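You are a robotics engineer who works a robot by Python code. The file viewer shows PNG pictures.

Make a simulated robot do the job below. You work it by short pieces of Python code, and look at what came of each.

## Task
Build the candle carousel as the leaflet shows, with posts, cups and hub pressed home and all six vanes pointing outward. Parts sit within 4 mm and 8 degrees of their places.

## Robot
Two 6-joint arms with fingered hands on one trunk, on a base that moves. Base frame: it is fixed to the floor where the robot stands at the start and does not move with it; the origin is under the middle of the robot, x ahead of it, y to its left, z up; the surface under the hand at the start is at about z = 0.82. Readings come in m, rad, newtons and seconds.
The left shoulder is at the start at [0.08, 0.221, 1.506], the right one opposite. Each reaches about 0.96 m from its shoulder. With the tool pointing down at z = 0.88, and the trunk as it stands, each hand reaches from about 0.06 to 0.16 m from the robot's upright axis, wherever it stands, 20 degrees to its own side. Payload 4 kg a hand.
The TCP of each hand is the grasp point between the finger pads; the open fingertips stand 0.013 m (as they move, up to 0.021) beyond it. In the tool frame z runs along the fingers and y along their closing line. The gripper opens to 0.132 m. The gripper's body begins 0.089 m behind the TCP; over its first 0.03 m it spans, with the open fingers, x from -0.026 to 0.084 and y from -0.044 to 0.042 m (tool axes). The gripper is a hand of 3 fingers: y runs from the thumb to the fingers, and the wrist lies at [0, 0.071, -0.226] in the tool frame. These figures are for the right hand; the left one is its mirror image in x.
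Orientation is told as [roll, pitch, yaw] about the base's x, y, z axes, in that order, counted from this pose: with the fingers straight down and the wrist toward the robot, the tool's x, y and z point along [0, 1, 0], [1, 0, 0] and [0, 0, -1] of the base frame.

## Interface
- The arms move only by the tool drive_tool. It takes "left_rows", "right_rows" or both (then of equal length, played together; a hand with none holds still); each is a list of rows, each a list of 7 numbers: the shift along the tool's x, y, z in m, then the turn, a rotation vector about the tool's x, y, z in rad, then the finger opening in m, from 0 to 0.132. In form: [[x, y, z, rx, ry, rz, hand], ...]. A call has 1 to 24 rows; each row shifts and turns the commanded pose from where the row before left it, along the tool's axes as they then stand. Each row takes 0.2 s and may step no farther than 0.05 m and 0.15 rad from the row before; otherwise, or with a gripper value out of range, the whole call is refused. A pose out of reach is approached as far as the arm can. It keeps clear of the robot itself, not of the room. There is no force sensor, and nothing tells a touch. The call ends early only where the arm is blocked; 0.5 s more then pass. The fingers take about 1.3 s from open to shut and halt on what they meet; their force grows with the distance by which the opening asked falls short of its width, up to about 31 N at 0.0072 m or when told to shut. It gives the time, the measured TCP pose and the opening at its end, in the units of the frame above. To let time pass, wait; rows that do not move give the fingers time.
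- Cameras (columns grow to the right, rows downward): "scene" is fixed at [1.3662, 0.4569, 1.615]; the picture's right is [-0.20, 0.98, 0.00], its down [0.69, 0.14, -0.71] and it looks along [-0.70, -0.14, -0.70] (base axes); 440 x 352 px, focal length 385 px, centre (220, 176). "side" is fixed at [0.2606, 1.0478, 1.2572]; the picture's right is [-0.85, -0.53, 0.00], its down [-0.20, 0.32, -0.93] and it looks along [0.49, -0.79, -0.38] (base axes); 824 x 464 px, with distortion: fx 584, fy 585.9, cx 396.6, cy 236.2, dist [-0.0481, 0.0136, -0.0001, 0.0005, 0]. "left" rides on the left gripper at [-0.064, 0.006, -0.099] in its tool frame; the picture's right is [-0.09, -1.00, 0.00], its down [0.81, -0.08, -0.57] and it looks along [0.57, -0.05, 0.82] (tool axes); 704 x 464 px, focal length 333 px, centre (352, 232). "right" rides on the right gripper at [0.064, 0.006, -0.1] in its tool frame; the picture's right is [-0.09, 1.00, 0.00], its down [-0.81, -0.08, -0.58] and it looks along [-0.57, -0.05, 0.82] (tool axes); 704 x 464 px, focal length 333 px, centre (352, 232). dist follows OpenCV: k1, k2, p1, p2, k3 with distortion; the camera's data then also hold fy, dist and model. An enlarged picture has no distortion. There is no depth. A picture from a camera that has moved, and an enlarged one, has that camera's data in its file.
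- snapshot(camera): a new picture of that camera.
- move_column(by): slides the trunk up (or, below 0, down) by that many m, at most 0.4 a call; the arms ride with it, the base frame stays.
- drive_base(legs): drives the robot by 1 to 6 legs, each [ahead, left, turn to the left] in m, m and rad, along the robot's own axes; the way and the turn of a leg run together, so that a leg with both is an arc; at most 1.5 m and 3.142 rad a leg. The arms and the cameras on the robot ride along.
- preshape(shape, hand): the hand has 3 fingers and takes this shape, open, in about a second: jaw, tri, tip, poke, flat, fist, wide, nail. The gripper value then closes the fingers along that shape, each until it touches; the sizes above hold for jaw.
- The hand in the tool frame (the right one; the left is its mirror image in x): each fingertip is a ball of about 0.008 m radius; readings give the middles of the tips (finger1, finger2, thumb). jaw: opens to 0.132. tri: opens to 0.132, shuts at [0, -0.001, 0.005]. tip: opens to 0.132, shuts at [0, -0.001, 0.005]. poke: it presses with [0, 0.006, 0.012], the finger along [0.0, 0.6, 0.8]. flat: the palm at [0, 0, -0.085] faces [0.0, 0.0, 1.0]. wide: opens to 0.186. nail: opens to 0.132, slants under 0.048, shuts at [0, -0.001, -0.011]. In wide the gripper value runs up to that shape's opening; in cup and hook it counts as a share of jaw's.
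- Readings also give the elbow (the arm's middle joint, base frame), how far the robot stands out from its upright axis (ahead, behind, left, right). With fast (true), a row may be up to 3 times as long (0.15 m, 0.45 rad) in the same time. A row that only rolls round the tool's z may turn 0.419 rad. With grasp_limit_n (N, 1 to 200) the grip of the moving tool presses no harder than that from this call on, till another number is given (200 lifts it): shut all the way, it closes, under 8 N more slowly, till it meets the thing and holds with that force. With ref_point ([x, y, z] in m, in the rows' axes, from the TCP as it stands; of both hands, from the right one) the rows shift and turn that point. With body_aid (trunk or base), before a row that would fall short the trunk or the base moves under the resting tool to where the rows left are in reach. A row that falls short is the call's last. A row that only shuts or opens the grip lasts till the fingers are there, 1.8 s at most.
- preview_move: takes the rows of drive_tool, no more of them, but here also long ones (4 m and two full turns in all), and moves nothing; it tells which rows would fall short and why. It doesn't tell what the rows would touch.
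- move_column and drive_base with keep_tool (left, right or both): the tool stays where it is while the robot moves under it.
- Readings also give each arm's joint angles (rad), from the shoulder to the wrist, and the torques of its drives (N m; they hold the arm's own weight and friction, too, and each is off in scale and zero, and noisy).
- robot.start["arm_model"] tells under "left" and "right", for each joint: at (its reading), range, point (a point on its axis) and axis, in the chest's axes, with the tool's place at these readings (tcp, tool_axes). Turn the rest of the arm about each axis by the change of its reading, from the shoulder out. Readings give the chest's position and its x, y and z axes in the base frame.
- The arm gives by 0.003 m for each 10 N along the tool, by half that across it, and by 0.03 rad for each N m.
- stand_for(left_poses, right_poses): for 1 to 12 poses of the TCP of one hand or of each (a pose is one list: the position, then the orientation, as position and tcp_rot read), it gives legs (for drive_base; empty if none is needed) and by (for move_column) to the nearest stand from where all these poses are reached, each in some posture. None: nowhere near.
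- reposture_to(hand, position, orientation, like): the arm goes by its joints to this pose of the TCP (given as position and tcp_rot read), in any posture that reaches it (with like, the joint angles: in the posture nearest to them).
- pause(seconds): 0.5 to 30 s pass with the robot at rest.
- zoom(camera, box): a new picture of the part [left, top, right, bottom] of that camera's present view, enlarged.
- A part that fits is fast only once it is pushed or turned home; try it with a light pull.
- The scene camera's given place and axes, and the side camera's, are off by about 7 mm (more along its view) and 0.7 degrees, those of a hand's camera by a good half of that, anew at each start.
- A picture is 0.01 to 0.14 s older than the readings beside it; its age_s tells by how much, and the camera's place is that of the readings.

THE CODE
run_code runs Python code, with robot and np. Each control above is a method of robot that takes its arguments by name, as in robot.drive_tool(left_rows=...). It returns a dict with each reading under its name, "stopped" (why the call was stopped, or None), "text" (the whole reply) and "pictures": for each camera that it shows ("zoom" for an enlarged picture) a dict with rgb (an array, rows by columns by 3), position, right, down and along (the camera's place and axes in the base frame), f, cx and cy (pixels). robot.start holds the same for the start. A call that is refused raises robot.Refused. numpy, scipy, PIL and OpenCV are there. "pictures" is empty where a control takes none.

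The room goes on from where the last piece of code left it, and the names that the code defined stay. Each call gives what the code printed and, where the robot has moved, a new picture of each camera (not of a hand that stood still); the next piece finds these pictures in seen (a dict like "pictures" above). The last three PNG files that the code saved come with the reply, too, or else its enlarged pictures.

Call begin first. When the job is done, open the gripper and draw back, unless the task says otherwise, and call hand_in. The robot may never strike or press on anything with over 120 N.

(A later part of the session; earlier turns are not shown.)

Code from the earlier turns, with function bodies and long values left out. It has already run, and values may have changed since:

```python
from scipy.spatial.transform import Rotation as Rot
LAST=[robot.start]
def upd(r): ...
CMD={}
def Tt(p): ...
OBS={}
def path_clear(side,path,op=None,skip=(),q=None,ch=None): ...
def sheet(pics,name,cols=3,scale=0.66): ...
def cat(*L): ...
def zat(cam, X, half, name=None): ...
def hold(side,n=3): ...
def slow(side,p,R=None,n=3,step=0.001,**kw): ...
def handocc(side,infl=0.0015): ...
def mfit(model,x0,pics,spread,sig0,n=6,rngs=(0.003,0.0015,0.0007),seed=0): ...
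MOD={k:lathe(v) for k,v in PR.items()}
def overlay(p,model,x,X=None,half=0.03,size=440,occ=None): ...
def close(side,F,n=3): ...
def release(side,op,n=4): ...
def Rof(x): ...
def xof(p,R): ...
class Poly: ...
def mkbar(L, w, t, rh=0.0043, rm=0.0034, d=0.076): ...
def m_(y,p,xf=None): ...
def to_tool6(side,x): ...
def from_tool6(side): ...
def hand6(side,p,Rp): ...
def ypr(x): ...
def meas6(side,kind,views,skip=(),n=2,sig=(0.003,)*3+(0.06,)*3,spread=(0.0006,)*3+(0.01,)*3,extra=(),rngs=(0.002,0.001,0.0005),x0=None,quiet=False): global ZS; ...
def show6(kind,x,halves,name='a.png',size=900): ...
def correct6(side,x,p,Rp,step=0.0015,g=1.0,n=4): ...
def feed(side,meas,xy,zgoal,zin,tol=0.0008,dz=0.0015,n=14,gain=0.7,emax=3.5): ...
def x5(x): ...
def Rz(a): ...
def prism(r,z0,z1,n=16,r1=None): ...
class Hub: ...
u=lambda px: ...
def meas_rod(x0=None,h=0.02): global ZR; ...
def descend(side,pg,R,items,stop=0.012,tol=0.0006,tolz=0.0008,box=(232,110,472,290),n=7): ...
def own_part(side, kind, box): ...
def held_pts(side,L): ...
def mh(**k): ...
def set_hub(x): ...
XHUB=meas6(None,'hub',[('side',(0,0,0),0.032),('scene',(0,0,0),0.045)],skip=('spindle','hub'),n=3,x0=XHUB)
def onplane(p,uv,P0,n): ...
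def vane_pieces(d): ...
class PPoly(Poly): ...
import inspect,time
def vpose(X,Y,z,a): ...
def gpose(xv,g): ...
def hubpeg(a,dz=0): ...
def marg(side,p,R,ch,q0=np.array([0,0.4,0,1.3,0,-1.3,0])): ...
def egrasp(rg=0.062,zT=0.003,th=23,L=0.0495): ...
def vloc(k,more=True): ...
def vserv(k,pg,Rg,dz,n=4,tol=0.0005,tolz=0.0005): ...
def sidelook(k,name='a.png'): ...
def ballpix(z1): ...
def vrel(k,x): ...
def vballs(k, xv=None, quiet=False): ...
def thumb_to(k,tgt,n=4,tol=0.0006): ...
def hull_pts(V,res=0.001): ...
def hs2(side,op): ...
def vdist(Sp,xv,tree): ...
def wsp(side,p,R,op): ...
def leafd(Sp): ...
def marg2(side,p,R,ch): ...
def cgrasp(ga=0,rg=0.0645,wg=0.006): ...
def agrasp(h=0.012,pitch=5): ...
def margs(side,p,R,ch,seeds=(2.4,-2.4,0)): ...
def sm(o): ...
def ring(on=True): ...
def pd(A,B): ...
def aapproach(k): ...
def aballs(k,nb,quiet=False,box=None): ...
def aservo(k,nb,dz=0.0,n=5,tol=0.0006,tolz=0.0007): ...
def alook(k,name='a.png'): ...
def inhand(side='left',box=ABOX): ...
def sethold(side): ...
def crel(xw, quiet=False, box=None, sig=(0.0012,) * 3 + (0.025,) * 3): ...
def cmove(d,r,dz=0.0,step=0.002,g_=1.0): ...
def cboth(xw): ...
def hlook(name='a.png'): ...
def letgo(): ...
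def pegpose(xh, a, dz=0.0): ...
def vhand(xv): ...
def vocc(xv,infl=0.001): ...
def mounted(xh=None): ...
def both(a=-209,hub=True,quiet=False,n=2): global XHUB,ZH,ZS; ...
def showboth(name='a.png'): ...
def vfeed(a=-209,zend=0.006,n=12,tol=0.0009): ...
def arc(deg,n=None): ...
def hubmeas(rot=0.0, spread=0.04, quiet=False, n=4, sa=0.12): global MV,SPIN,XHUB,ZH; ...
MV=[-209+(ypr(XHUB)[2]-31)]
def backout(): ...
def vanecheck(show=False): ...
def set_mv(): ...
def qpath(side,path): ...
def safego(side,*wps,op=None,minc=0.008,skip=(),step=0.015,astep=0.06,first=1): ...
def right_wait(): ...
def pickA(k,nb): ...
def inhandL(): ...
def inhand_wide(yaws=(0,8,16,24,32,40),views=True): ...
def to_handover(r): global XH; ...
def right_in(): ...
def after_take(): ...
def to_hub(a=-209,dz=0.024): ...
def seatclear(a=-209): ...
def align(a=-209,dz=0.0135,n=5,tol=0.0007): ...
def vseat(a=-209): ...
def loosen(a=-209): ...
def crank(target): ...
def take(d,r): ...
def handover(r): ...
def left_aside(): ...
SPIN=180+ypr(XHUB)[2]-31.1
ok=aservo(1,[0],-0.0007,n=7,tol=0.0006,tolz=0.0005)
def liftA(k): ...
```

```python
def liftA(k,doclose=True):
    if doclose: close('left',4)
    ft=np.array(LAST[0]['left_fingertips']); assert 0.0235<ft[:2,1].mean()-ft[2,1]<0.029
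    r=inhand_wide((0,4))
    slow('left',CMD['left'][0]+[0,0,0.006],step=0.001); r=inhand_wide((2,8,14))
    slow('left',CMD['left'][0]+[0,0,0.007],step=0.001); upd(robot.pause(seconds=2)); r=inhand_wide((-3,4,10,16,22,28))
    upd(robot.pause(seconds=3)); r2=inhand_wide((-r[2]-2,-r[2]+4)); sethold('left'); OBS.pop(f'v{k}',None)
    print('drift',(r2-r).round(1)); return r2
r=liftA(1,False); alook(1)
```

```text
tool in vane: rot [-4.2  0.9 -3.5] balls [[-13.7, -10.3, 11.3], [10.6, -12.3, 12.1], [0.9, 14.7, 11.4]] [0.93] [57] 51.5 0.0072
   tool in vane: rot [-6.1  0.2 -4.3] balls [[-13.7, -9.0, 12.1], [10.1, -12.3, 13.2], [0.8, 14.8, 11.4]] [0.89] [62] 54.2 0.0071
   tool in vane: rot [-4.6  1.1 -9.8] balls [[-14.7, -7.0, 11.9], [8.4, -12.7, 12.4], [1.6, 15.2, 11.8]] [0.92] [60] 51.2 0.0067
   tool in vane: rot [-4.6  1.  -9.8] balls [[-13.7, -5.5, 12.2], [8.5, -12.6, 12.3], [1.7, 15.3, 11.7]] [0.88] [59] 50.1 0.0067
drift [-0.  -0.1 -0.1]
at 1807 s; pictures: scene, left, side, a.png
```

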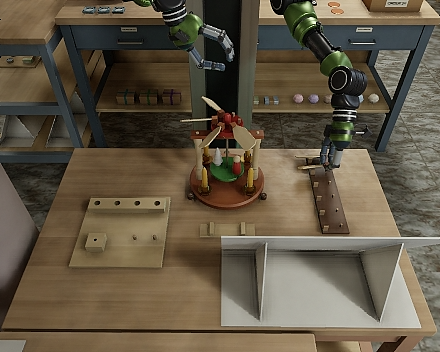

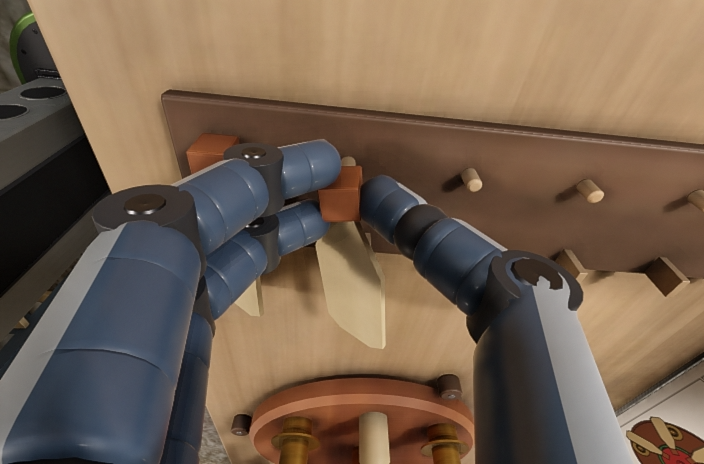

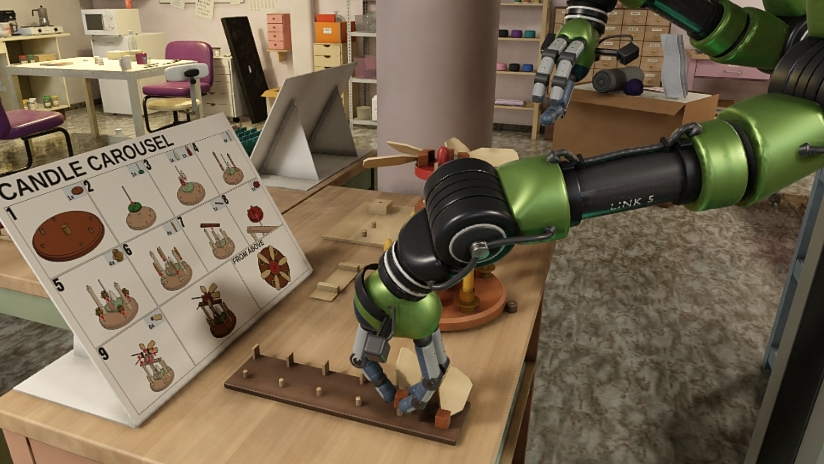

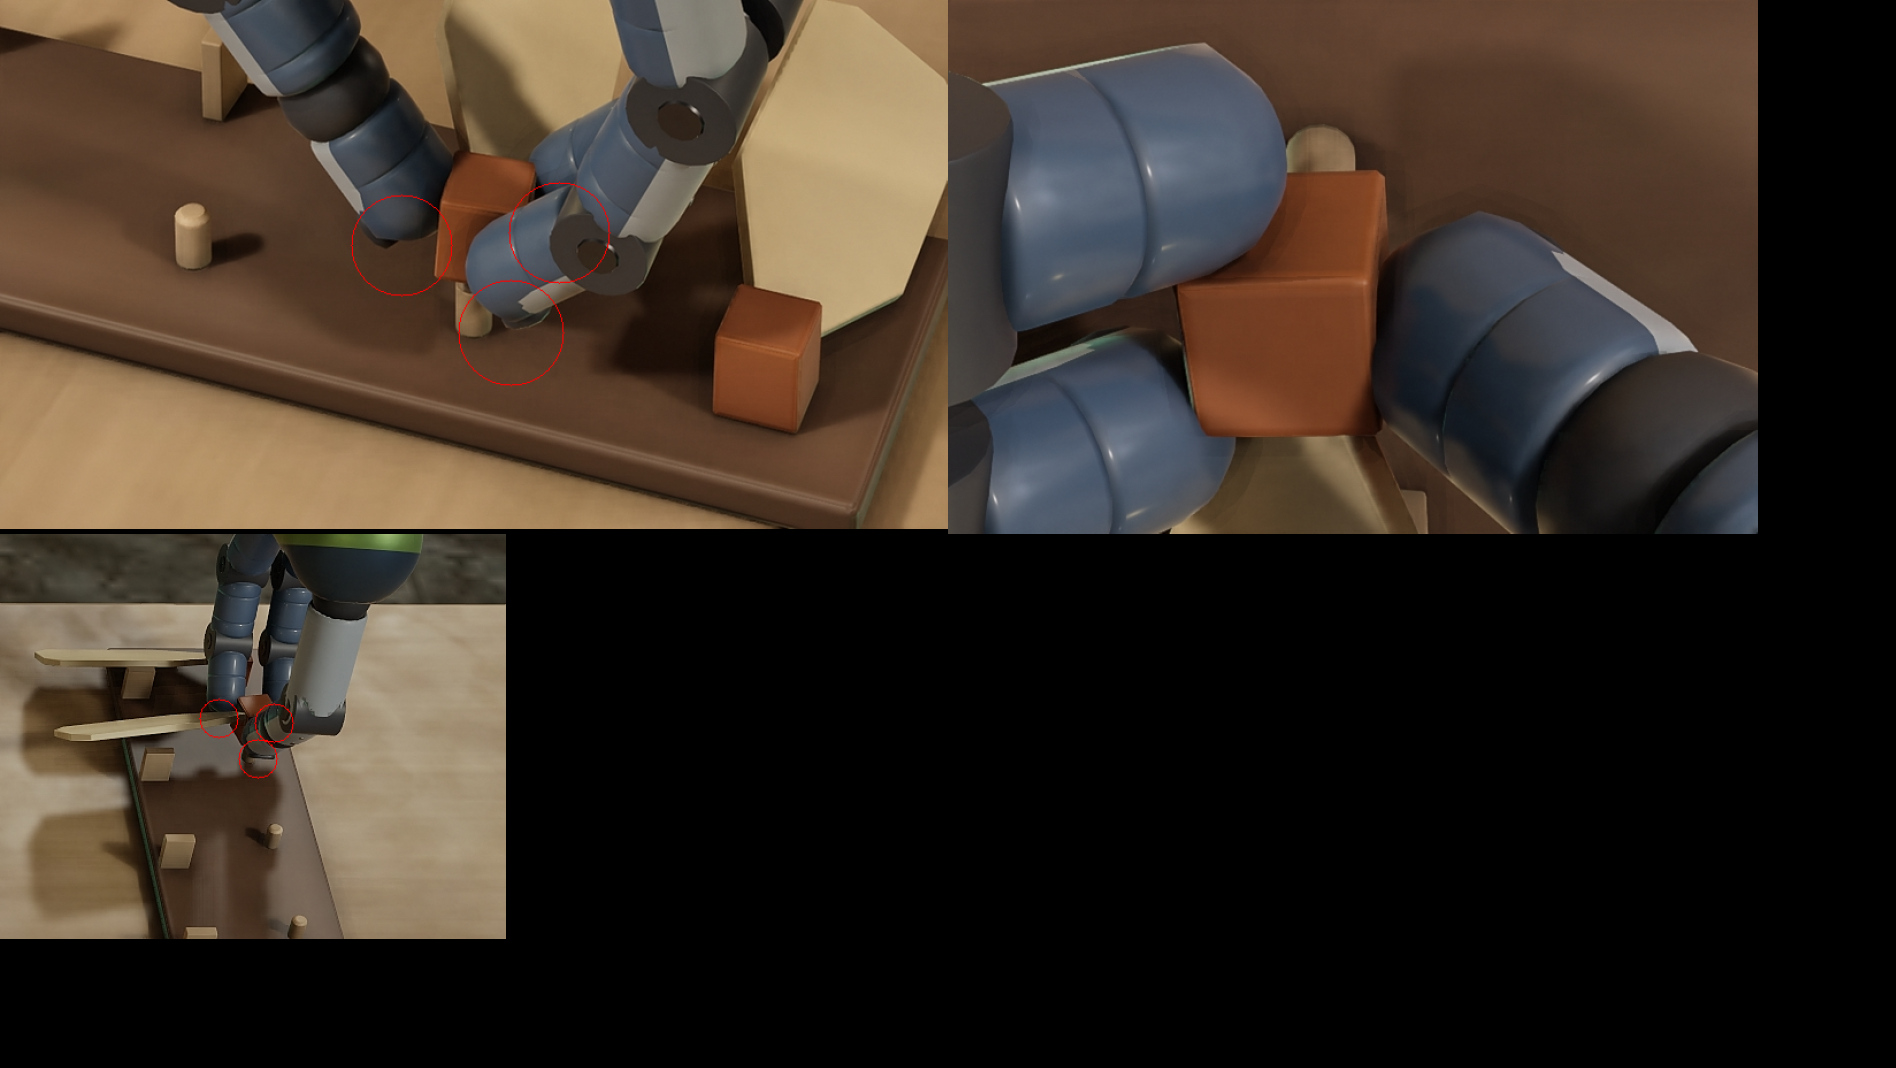

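```python
handover(r)
```

```text
left clear 0.044 v0
   tool in vane: rot [ -4.2   0.7 -11.7] balls [[-13.8, -4.8, 11.7], [8.1, -12.7, 12.0], [1.6, 14.6, 12.3]] [0.87] [60] 56.5 0.0063
   vane [-0.0141  0.3488  0.9783] rot [   0.67    0.99 -130.88] [0.92, 0.64] [39, 61]
   hand cam vs fixed [1.  0.2 0.1] [ 0.2 -0.4 -0.4]
right clear 0.029 other arm
  cam [ -0.2   0.6 -30.1] [-0.2 -0.7  0.2] world [  0.2  -0.1 -31.6] [-0.2 -0.2  0.3] 0.0183
  cam [ -1.4  -0.5 -17.2] [ 0.  -0.2 -0.2] world [ -1.2  -0.  -19.2] [ 0.1  0.2 -0.1] 0.0183
  cam [-0.7  1.6  1.1] [ 0.1  0.1 -0.2] world [-0.5  1.6  1.4] [-0.1  0.2 -0. ] 0.0183
  cam [-0.9  0.7  1.6] [ 0.1 -0.4 -0.3] world [-1.6  0.7  0.8] [0.  0.1 0. ] 0.0183
  cam [ 1.7  0.2 -1.1] [ 0.  -0.   0.1] world [ 1.2 -0.2 -1.4] [ 0.1 -0.1  0.3] 0.0183
closed 0.001 [[0.0106, 0.0068, 0.0045], [-0.0121, 0.0067, 0.0058], [-0.0002, -0.0095, 0.0027]]
  cam [ 1.4  0.1 -1.2] [-0.9 -0.1  0.4] world [ 1.1 -0.1 -1.4] [0.1 0.  0.3] 0.001
at 1827 s; pictures: scene, right, left, side, a.png
```

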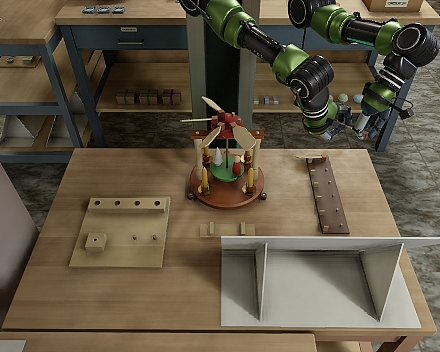

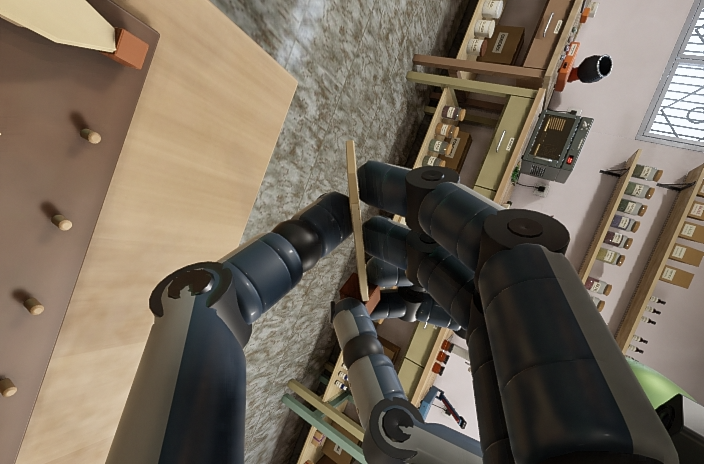

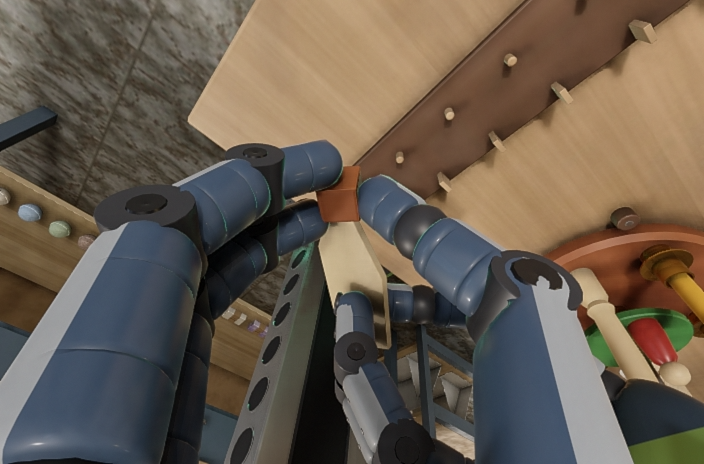

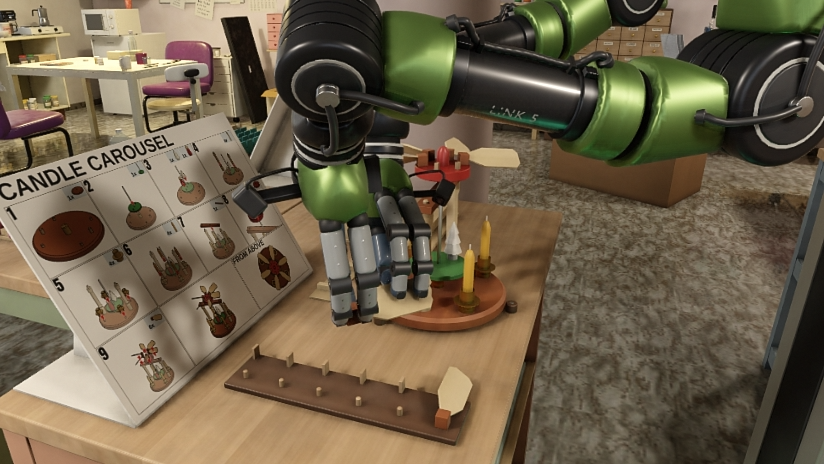

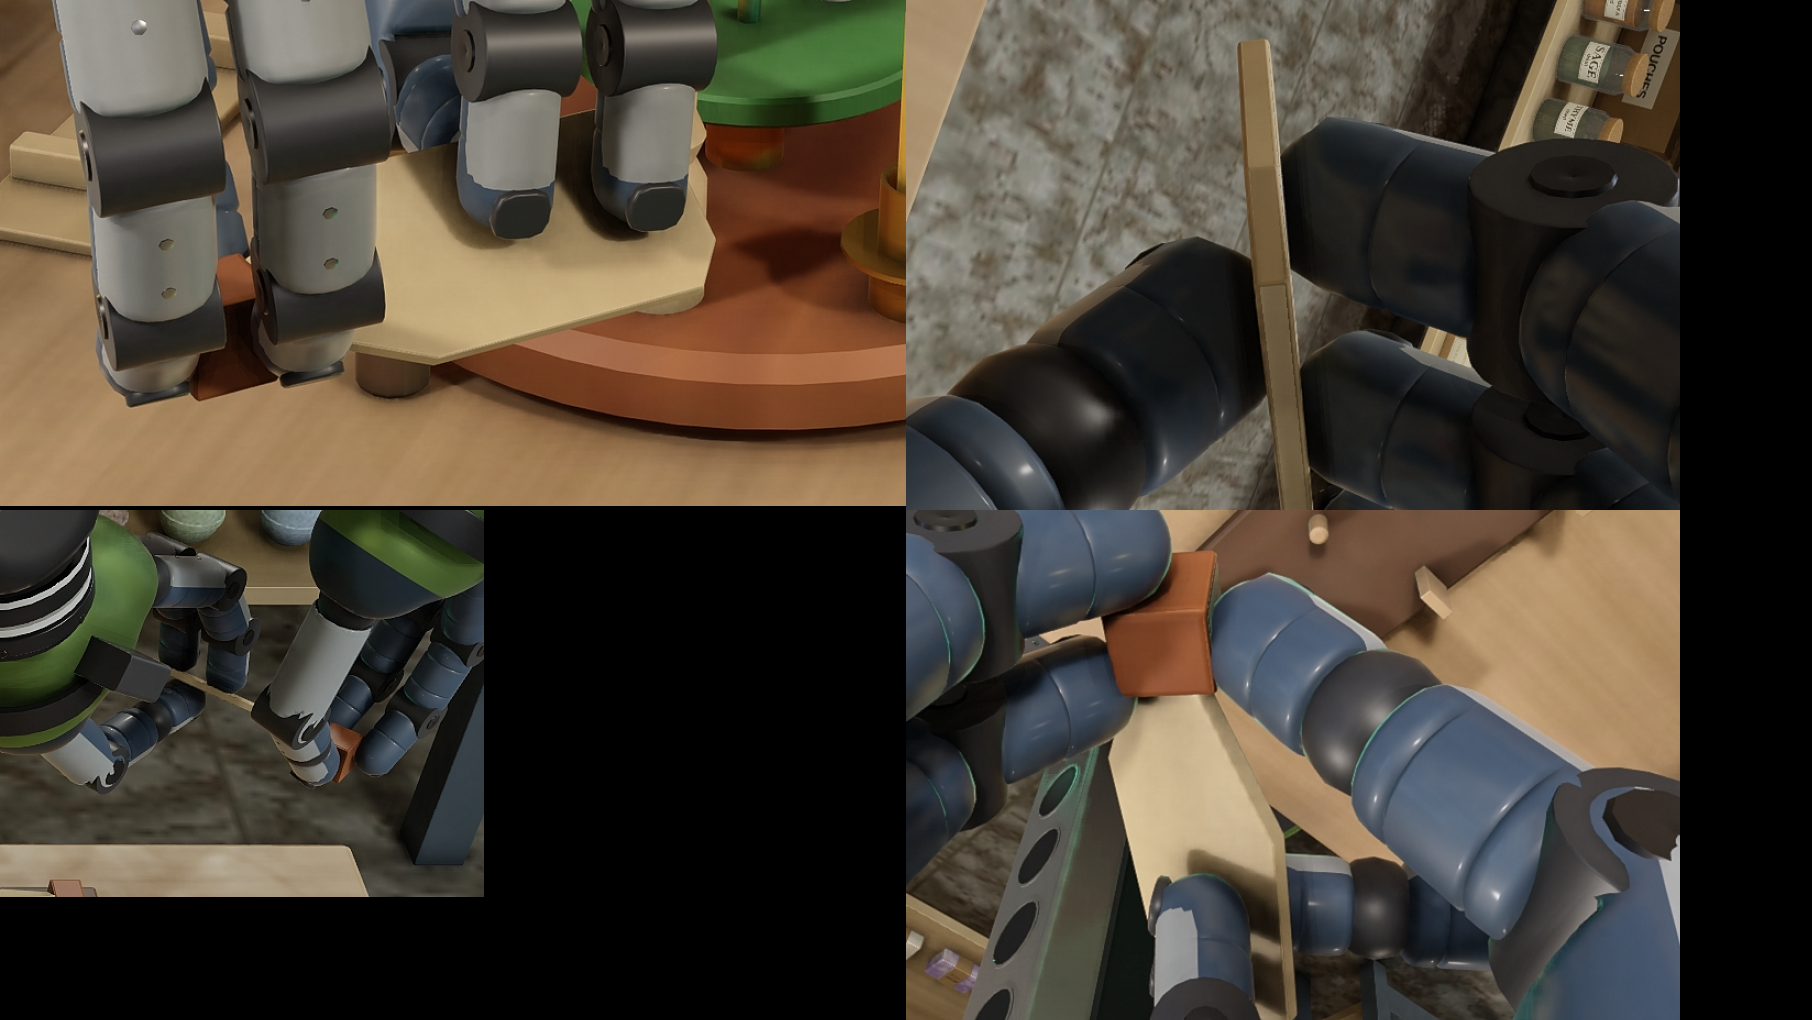

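```python
after_take(); left_aside(); hubmeas(0,spread=0.02,sa=0.06); to_hub(); both(n=3); seatclear(); ok=align(); both(sr=0.025); print(ok); showboth()
```

```text
vane [-0.0124  0.3485  0.9774] rot [   2.     -3.38 -130.8 ] hand [-58.5  -9.9  25.3] err [-1.3  2.8  0.2] 0.0003 [0.55, 0.7, 0.36] [64, 83, 56]
  moved [-0.9  1.5 -0.9] [ 3.6 -0.5  0.1]
left clear 0.052 other arm
  hub [ 0.0054 -0.0059  1.0348] [ 0.44 -0.33 30.27] [0.7, 0.56] [81, 87] total spin 239.2 vanes [  29.  -30.  -90. -150.]
right clear 0.008 hubp2
  hub [ 0.0055 -0.0059  1.0348] [ 0.43 -0.6  30.62] [0.55, 0.61] | vane off [ 2.7 -1.9 25.5] [ 0.4 -0.3  0. ] [0.58, 0.78] [69, 86] hand [-58.  -10.   24.5] err [-1.3  3.1  1.2]
room to neighbours [np.float64(0.0261), np.float64(0.024)]
  hub [ 0.0055 -0.0059  1.0348] [ 0.43 -0.6  30.62] - | vane off [ 0.5  0.7 14.3] [ 0.5 -0.3 -0.4] [0.57, 0.68] [70, 85] hand [-57.5 -10.6  24.3] err [-1.   2.5  1.2]
  hub [ 0.0055 -0.0059  1.0348] [ 0.43 -0.6  30.62] - | vane off [-1.   1.3 13.1] [ 0.4 -0.2 -1.2] [0.59, 0.68] [73, 80] hand [-58.5 -11.8  23.8] err [-0.6  2.7  1.2]
  hub [ 0.0055 -0.0059  1.0348] [ 0.43 -0.6  30.62] - | vane off [ 0.8  0.5 13.4] [ 0.4 -0.2 -1.2] [0.59, 0.73] [71, 83] hand [-57.7 -11.   23.8] err [-1.3  2.2  0.6]
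  hub [ 0.0055 -0.0059  1.0348] [ 0.43 -0.6  30.62] - | vane off [ 1.1 -0.2 13.9] [ 0.5 -0.2 -1.2] [0.6, 0.72] [73, 81] hand [-58.6  -9.9  24.3] err [-3.1  2.4  0.3]
  hub [ 0.0055 -0.0059  1.0348] [ 0.43 -0.6  30.62] - | vane off [-0.8 -0.5 13.3] [ 0.4 -0.1 -1.3] [0.6, 0.71] [72, 77] hand [-58.7  -9.5  24.6] err [-2.   2.  -0.2]
  hub [ 0.0055 -0.0059  1.0348] [ 0.45 -0.59 30.61] [0.57, 0.56] | vane off [-0.8 -0.5 13.3] [ 0.4 -0.1 -1.3] [0.61, 0.73] [71, 77] hand [-58.7  -9.5  24.6] err [-2.   2.  -0.2]
True
at 1850 s; pictures: scene, right, left, side, a.png
```

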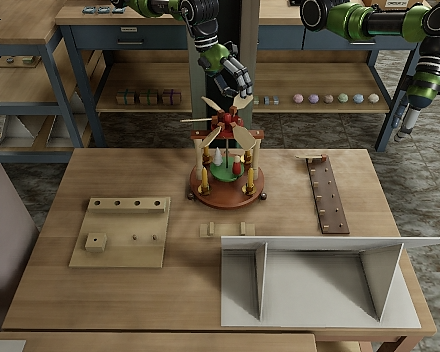

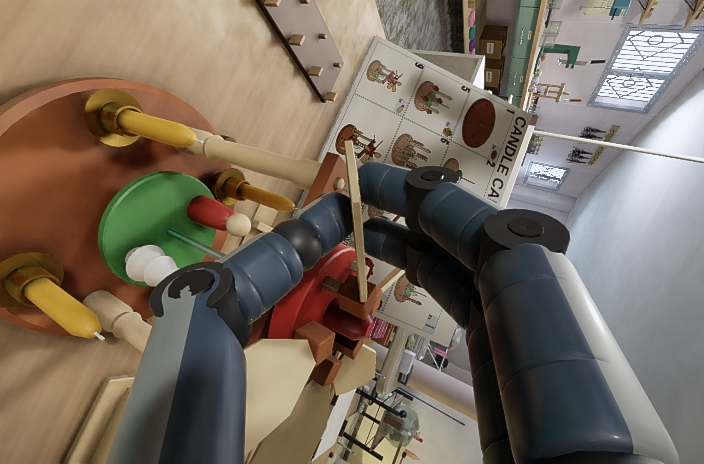

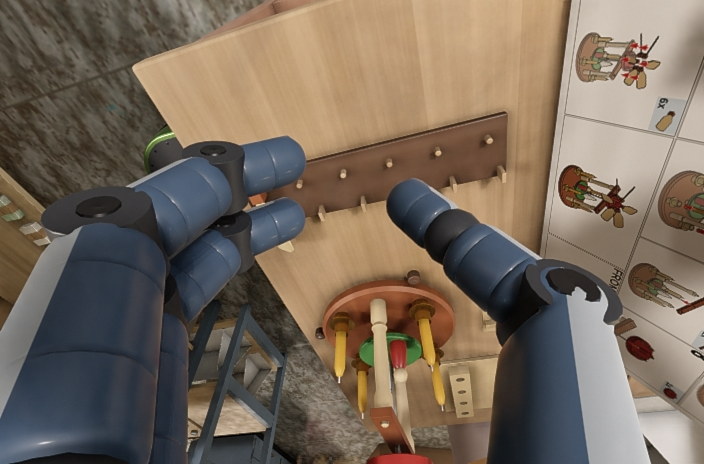

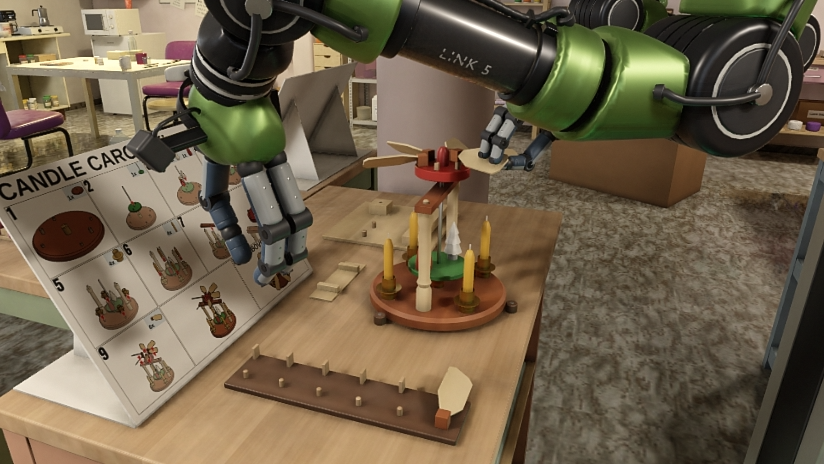

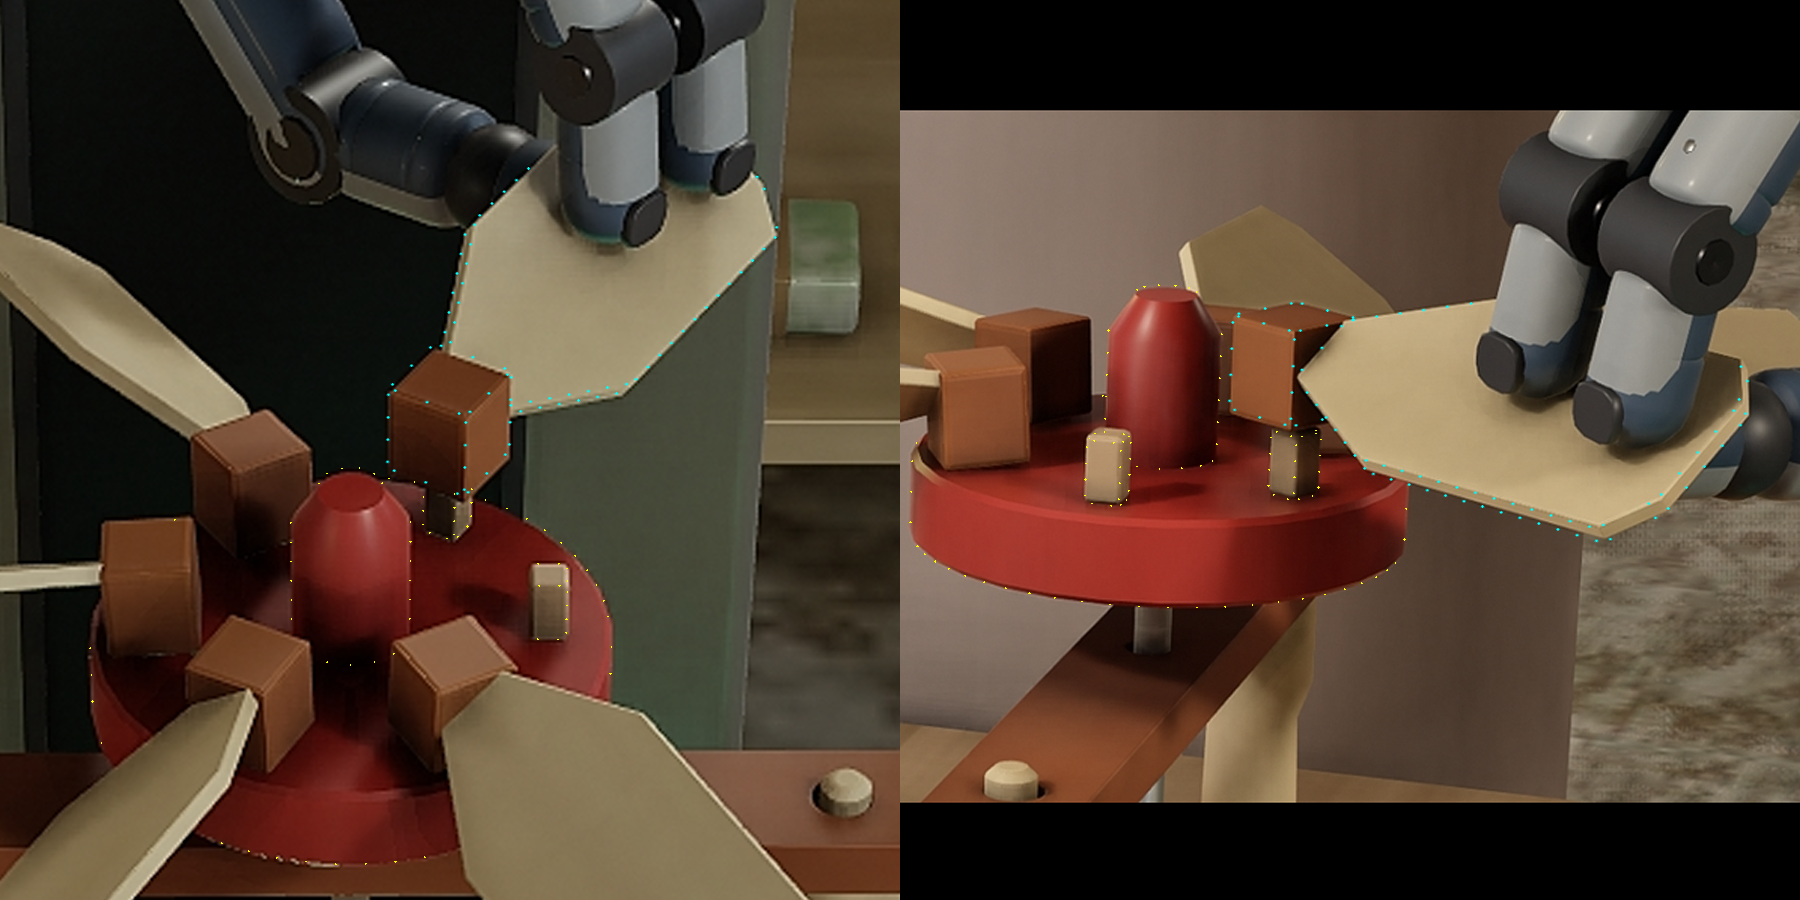

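```python
ok=vfeed() and vseat(); print(ok)
if ok: loosen()
else: showboth()
```

```text
hub [ 0.0055 -0.0059  1.0348] [ 0.45 -0.59 30.61] - | vane off [-0.5 -0.1 13.5] [ 0.4 -0.2 -1.2] [0.61, 0.72] [72, 82] hand [-58.7  -9.6  24.7] err [-2.   1.9  0. ]
  hub [ 0.0055 -0.0059  1.0348] [ 0.45 -0.59 30.61] - | vane off [-0.6  0.2 12.1] [ 0.4 -0.4 -1. ] [0.47, 0.63] [77, 86] hand [-58.3 -10.9  24.5] err [-1.   2.   1.2]
  hub [ 0.0055 -0.0059  1.0348] [ 0.45 -0.59 30.61] - | vane off [-0.  -0.4  9.8] [ 0.1 -0.7 -1.2] [0.85, 0.57] [71, 72] hand [-58.7 -10.7  24.2] err [-1.3  2.9  0. ]
  hub [ 0.0052 -0.0058  1.0349] [ 0.33 -0.47 30.63] [0.55, 0.61] | vane off [0.3 0.1 8.8] [-0.2 -0.3 -0.7] [0.62, 0.55] [71, 86] hand [-57.7  -9.8  25.2] err [-1.7  1.1  0.5]
  hub [ 0.0058 -0.006   1.0348] [ 0.43 -0.53 30.68] [0.63, 0.6] | vane off [0.1 0.1 6.8] [-0.8 -0.5 -0.7] [0.73, 0.59] [75, 79] hand [-58.2 -11.8  25. ] err [-1.2  2.4  1.4]
  hub [ 0.0061 -0.0059  1.0349] [ 0.29 -0.32 30.92] [0.66, 0.66] | vane off [ 0.7 -0.6  4.7] [-0.7 -0.6 -1.3] [0.76, 0.58] [72, 79] hand [-58.6 -11.1  25.4] err [-1.8  2.8  0.5]
  hub [ 0.0054 -0.006   1.0349] [ 0.3  -0.56 30.6 ] [0.57, 0.61] | vane off [-0.5 -0.9  3.8] [-0.1 -0.6 -0.9] [0.97, 0.66] [68, 74] hand [-57.3  -9.7  24. ] err [ 0.   2.5 -0.6]
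  hub [ 0.0055 -0.006   1.0348] [ 0.43 -0.78 30.74] [0.52, 0.55] | vane off [ 0.4 -0.2  3.4] [ 0.6 -0.2 -0.9] [0.57, 0.65] [72, 82] hand [-58.9  -9.7  24.2] err [-2.3  2.9  0.4]
  hub [ 0.0055 -0.0059  1.0348] [ 0.37 -0.84 30.81] [0.66, 0.6] | vane off [ 0.1 -0.   1.7] [ 0.5 -0.5 -0.9] [0.61, 0.51] [71, 85] hand [-59.7 -10.9  25.5] err [-3.2  2.7  1.8]
  hub [ 0.006  -0.0059  1.0349] [ 0.41 -0.61 30.7 ] [0.55, 0.66] | vane off [-0.   0.1  1. ] [-0.3  0.5 -0.4] [0.61, 0.53] [71, 85] hand [-58.4 -10.1  25.2] err [-1.4  2.   1.9]
True
  hub [ 0.0055 -0.006   1.0348] [ 0.39 -0.73 30.77] [0.67, 0.61] [60, 71] total spin 239.2 vanes [  29.  -30.  -90. -150. -209.]
  vane at 29 off [ 0.2 -0.4  1.4] rot [-0.1  4.  -0. ] [0.89, 0.82] [72, 102]
  vane at -30 off [-0.2  0.3  1.2] rot [0.2 3.9 0. ] [0.87, 0.67] [103, 73]
  vane at -90 off [-0.2 -0.2  1.1] rot [-0.9  3.7 -0.2] [0.93, 0.77] [44, 48]
  vane at -150 off [-0.   0.1  1.4] rot [-0.1  3.6 -0.1] [0.8, 0.72] [91, 32]
  vane at -209 off [ 0.1 -0.   1.5] rot [ 0.   3.8 -0.1] [0.57, 0.67] [63, 83]
at 1861 s; pictures: scene, right, side, a.png
```

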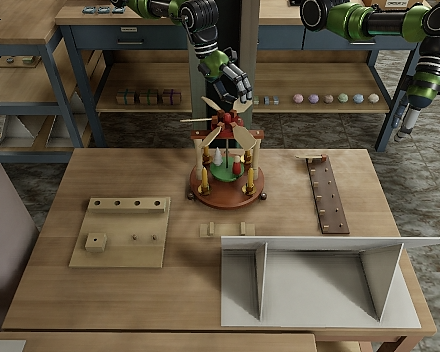

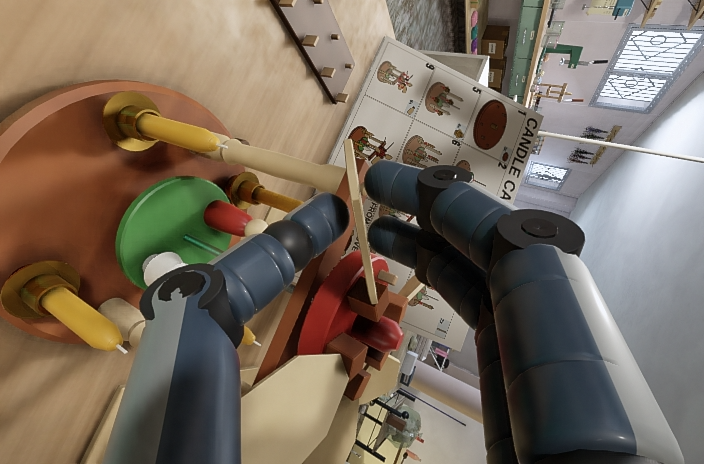

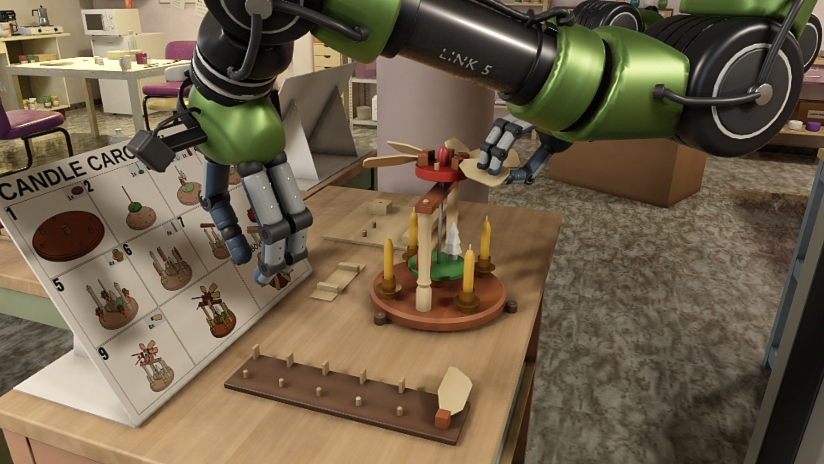

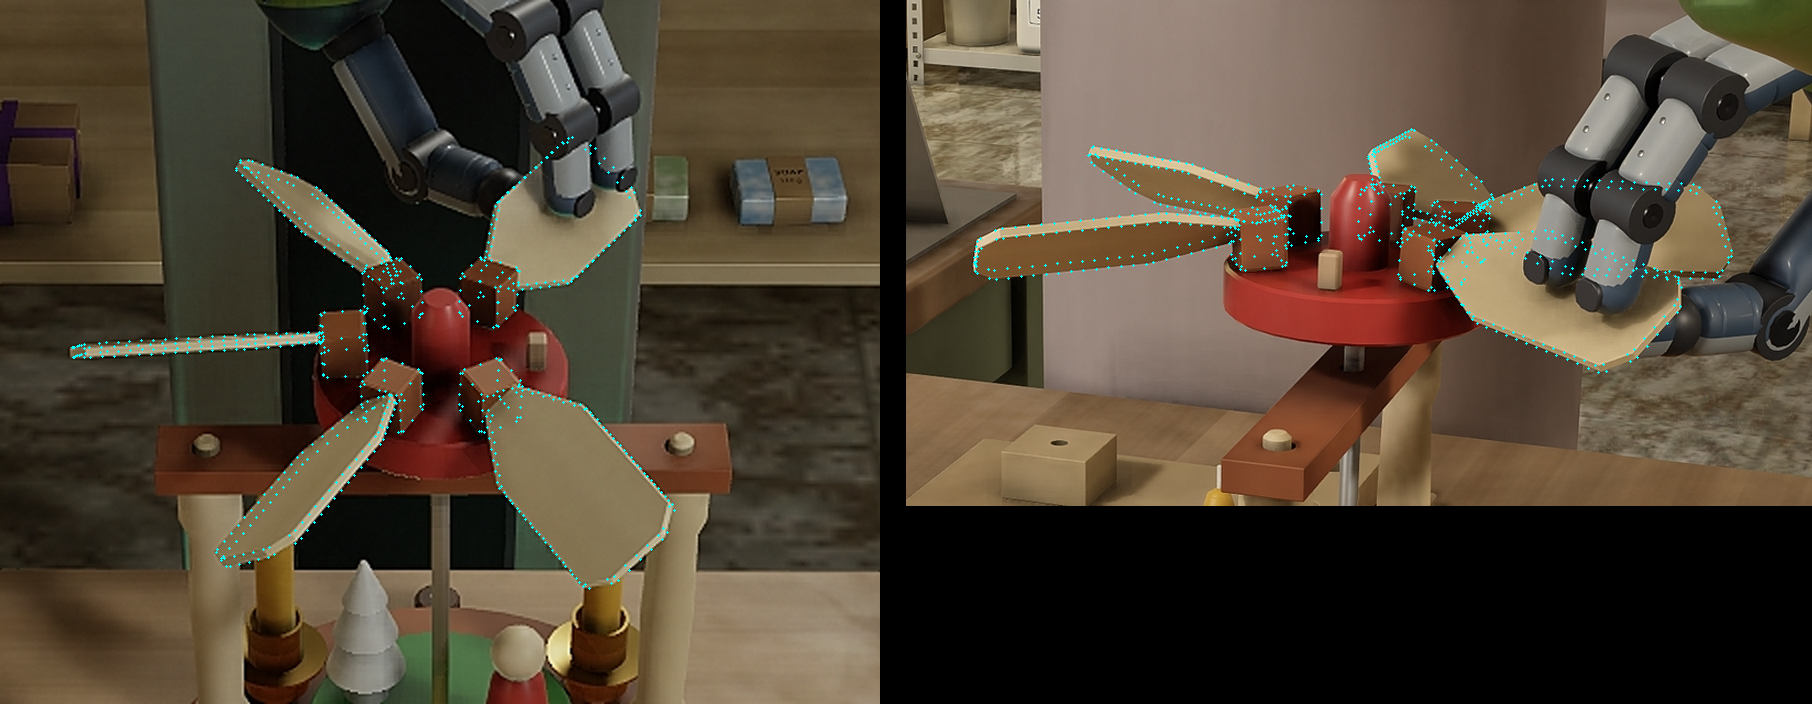

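```python
def rayfree(p,P,S):
    o=p['position']; D=P-o; L=np.linalg.norm(D,axis=1); D=D/L[:,None]; C=S[:,:3]-o; t=D@C.T; d2=(C*C).sum(1)[None]-t*t
    return ~((d2<S[:,3][None]**2)&(t<L[:,None])&(t>0)).any(1)
RD=Rot.from_euler('y',3.8,degrees=True).as_matrix()
def mkrotor(ks):
    def vx(x,k): Rk=Rof(x)@Rz(k*np.pi/3); return xof(x[:3]+Rk@[0.03,0,0.0013],Rk@RD)
    def model(x,p,xf=None):
        return cat(MOD['hub'](x,p,xf),*[MOD['vane'](vx(x,k),p,None if xf is None else vx(xf,k)) for k in ks])
    def vis(x,p,P):
        occ=[vocc(vx(x,k),0.0005) for k in ks]; kn=np.array([[*(x[:3]+[0,0,z]),0.0095] for z in (0.005,0.012,0.019)])
        Ph=MOD['hub'](x,p)[0]; out=[(MOD['hub'].vis(x,p,Ph) if hasattr(MOD['hub'],'vis') else np.ones(len(Ph),bool))&rayfree(p,Ph,np.concatenate(occ))]
        for i,k in enumerate(ks):
            xv=vx(x,k); Pv=MOD['vane'](xv,p)[0]; out.append(MOD['vane'].vis(xv,p,Pv)&rayfree(p,Pv,np.concatenate([kn]+occ[:i]+occ[i+1:])))
        return np.concatenate(out)
    model.vis=vis; return model
def hubmeas(rot=0.0,spread=0.03,quiet=False,n=3,sa=0.12):
    global XHUB,ZH,MV,SPIN
    c=XHUB[:3]; x0=xof(c,Rz(np.radians(rot))@Rof(XHUB)); a_before=ypr(XHUB)[2]
    MV=[a+rot for a in MV]; ks=[round((a-ypr(x0)[2])/60) for a in MV]
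    occ=np.concatenate([handocc('right'),handocc('left')])
    ZH=[dict(z_,occ=occ) for z_ in (zat('scene',c+[0,0,0.005],0.09),zat('side',c+[0,0,0.003],0.065))]
    hubmeas.m=mkrotor(ks)
    x,ih=mfit(hubmeas.m,x0,ZH,np.r_[[0.0004]*3,0.002,0.002,spread],(0.0015,0.0015,0.0005,0.006,0.006,sa),n=n,rngs=(0.005,0.002,0.001,0.0005)); hubmeas.x=x
    a=ypr(x)[2]; SPIN+=a-a_before; MV=[a+60*k for k in ks]; k=round((a-31)/60); XHUB=xof(x[:3],Rof(x)@Rz(-k*np.pi/3)); set_hub(XHUB)
    if not quiet: print('  hub',Tt(XHUB[:3]),ypr(XHUB),ih['inl'],ih['n'],'total spin',round(SPIN,1),'vanes',np.round(MV,0))
t0=time.time(); hubmeas(0); print(time.time()-t0)
sheet([overlay(z_,hubmeas.m,hubmeas.x,XHUB[:3],0.12,900) for z_ in ZH],'a.png',cols=2,scale=1)
```

```text
  hub [ 0.0055 -0.006   1.0348] [ 0.54 -0.63 30.75] [0.67, 0.56] [454, 426] total spin 239.2 vanes [  31.  -29.  -89. -149. -209.]
5.121816158294678
at 1861 s; pictures: a.png
```

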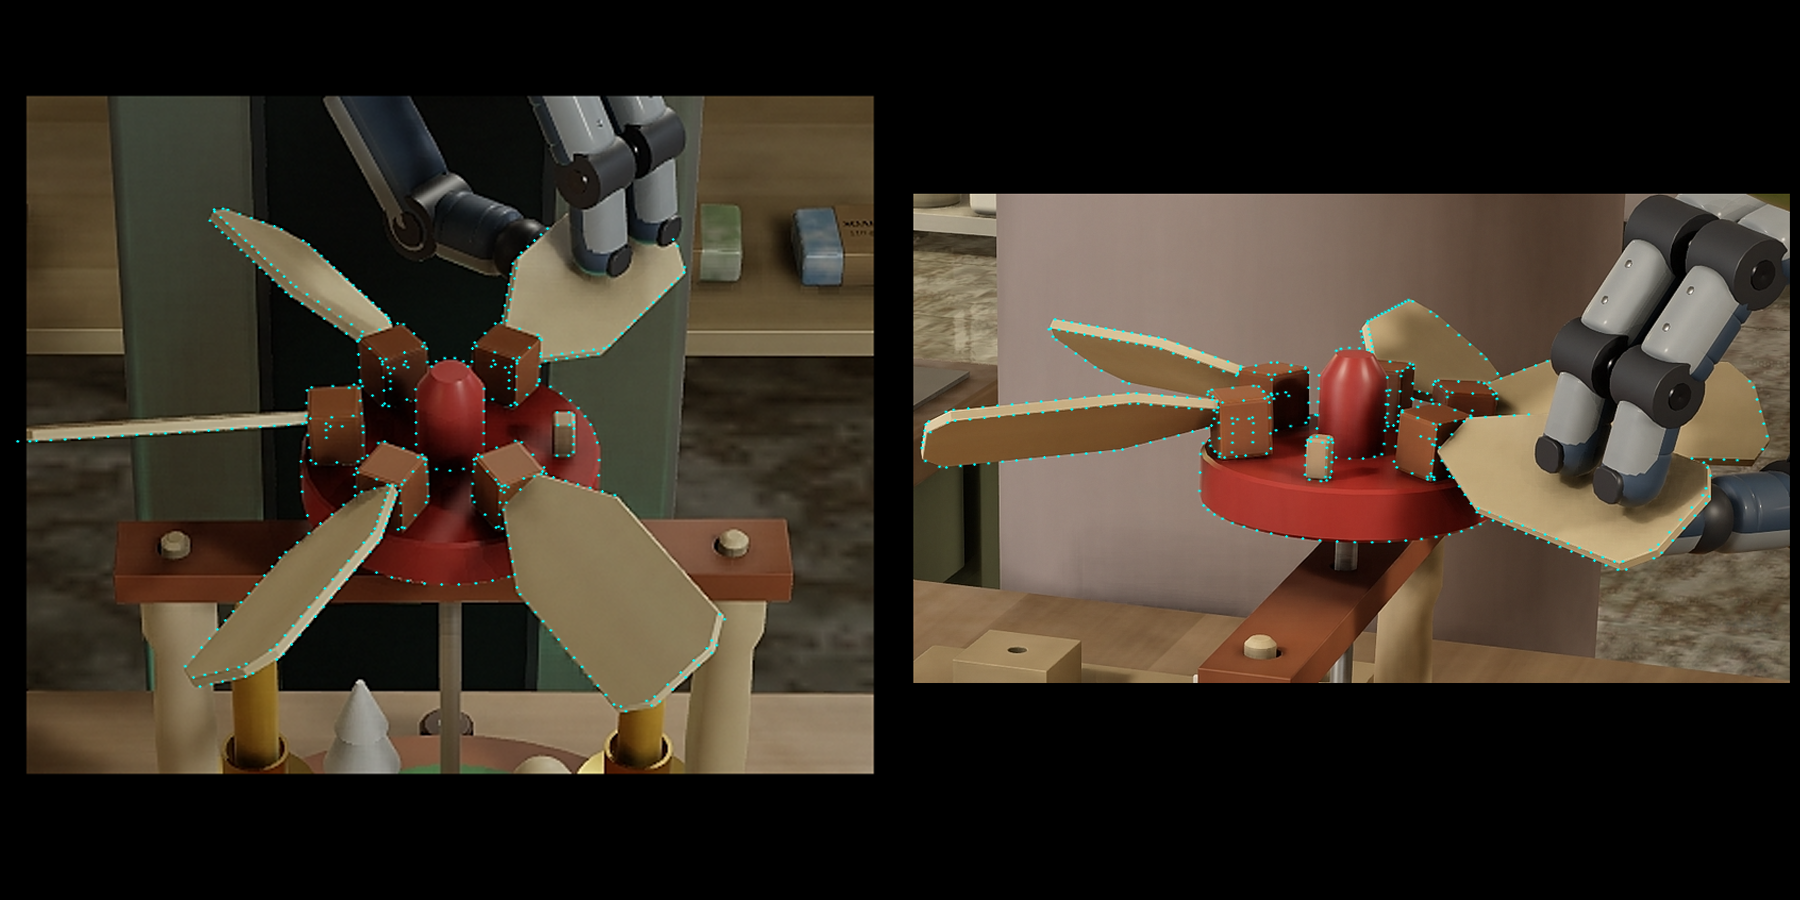

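```python
SPIN=240+ypr(XHUB)[2]-31.1
def crank(target):
    need=target-SPIN
    arc(need/2+5); hubmeas(need/2+2,n=4)
    rest=target-SPIN; arc(rest); hubmeas(rest)
    set_mv(); p,R=CMD['right']; last=f'mv{len(MV)-1}'
    print('backout clear',path_clear('right',[(p-R[:,2]*s+[0,0,s/9],R) for s in (0,0.012,0.025,0.035)],0.018,skip=(last,)))
    backout(); hubmeas(0,spread=0.01,sa=0.05); return vanecheck(True)
crank(300);
```

```text
hub [ 0.0053 -0.0061  1.0349] [ 0.71 -0.52  2.98] [0.69, 0.58] [497, 446] total spin 271.9 vanes [  63.    3.  -57. -117. -177.]
  hub [ 0.0065 -0.0059  1.0349] [ 0.63 -0.37 31.16] [0.67, 0.58] [479, 470] total spin 300.1 vanes [  91.   31.  -29.  -89. -149.]
backout clear ((0.0167, 'mv3_0', 1), np.float64(1.317323885207297e-08))
  hub [ 0.0069 -0.0059  1.0348] [ 0.67 -0.22 31.16] [0.69, 0.61] [488, 478] total spin 300.1 vanes [  91.   31.  -29.  -89. -149.]
  vane at 91 off [-0.3  0.1  1.3] rot [ 0.2  4.3 -0.4] [0.61, 0.72] [90, 78]
  vane at 31 off [ 0.  -0.1  1.5] rot [-0.3  4.   0.1] [0.83, 0.85] [72, 99]
  vane at -29 off [-0.4  0.1  1.5] rot [0.2 3.9 0. ] [0.83, 0.72] [103, 68]
  vane at -89 off [-0.1 -0.   1.3] rot [-0.1  3.8 -0.1] [0.88, 0.58] [69, 50]
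  vane at -149 off [0.1 0.1 1.4] rot [-0.1  3.9 -0.2] [0.86, 0.67] [88, 95]
at 1871 s; pictures: scene, right, side, a.png
```

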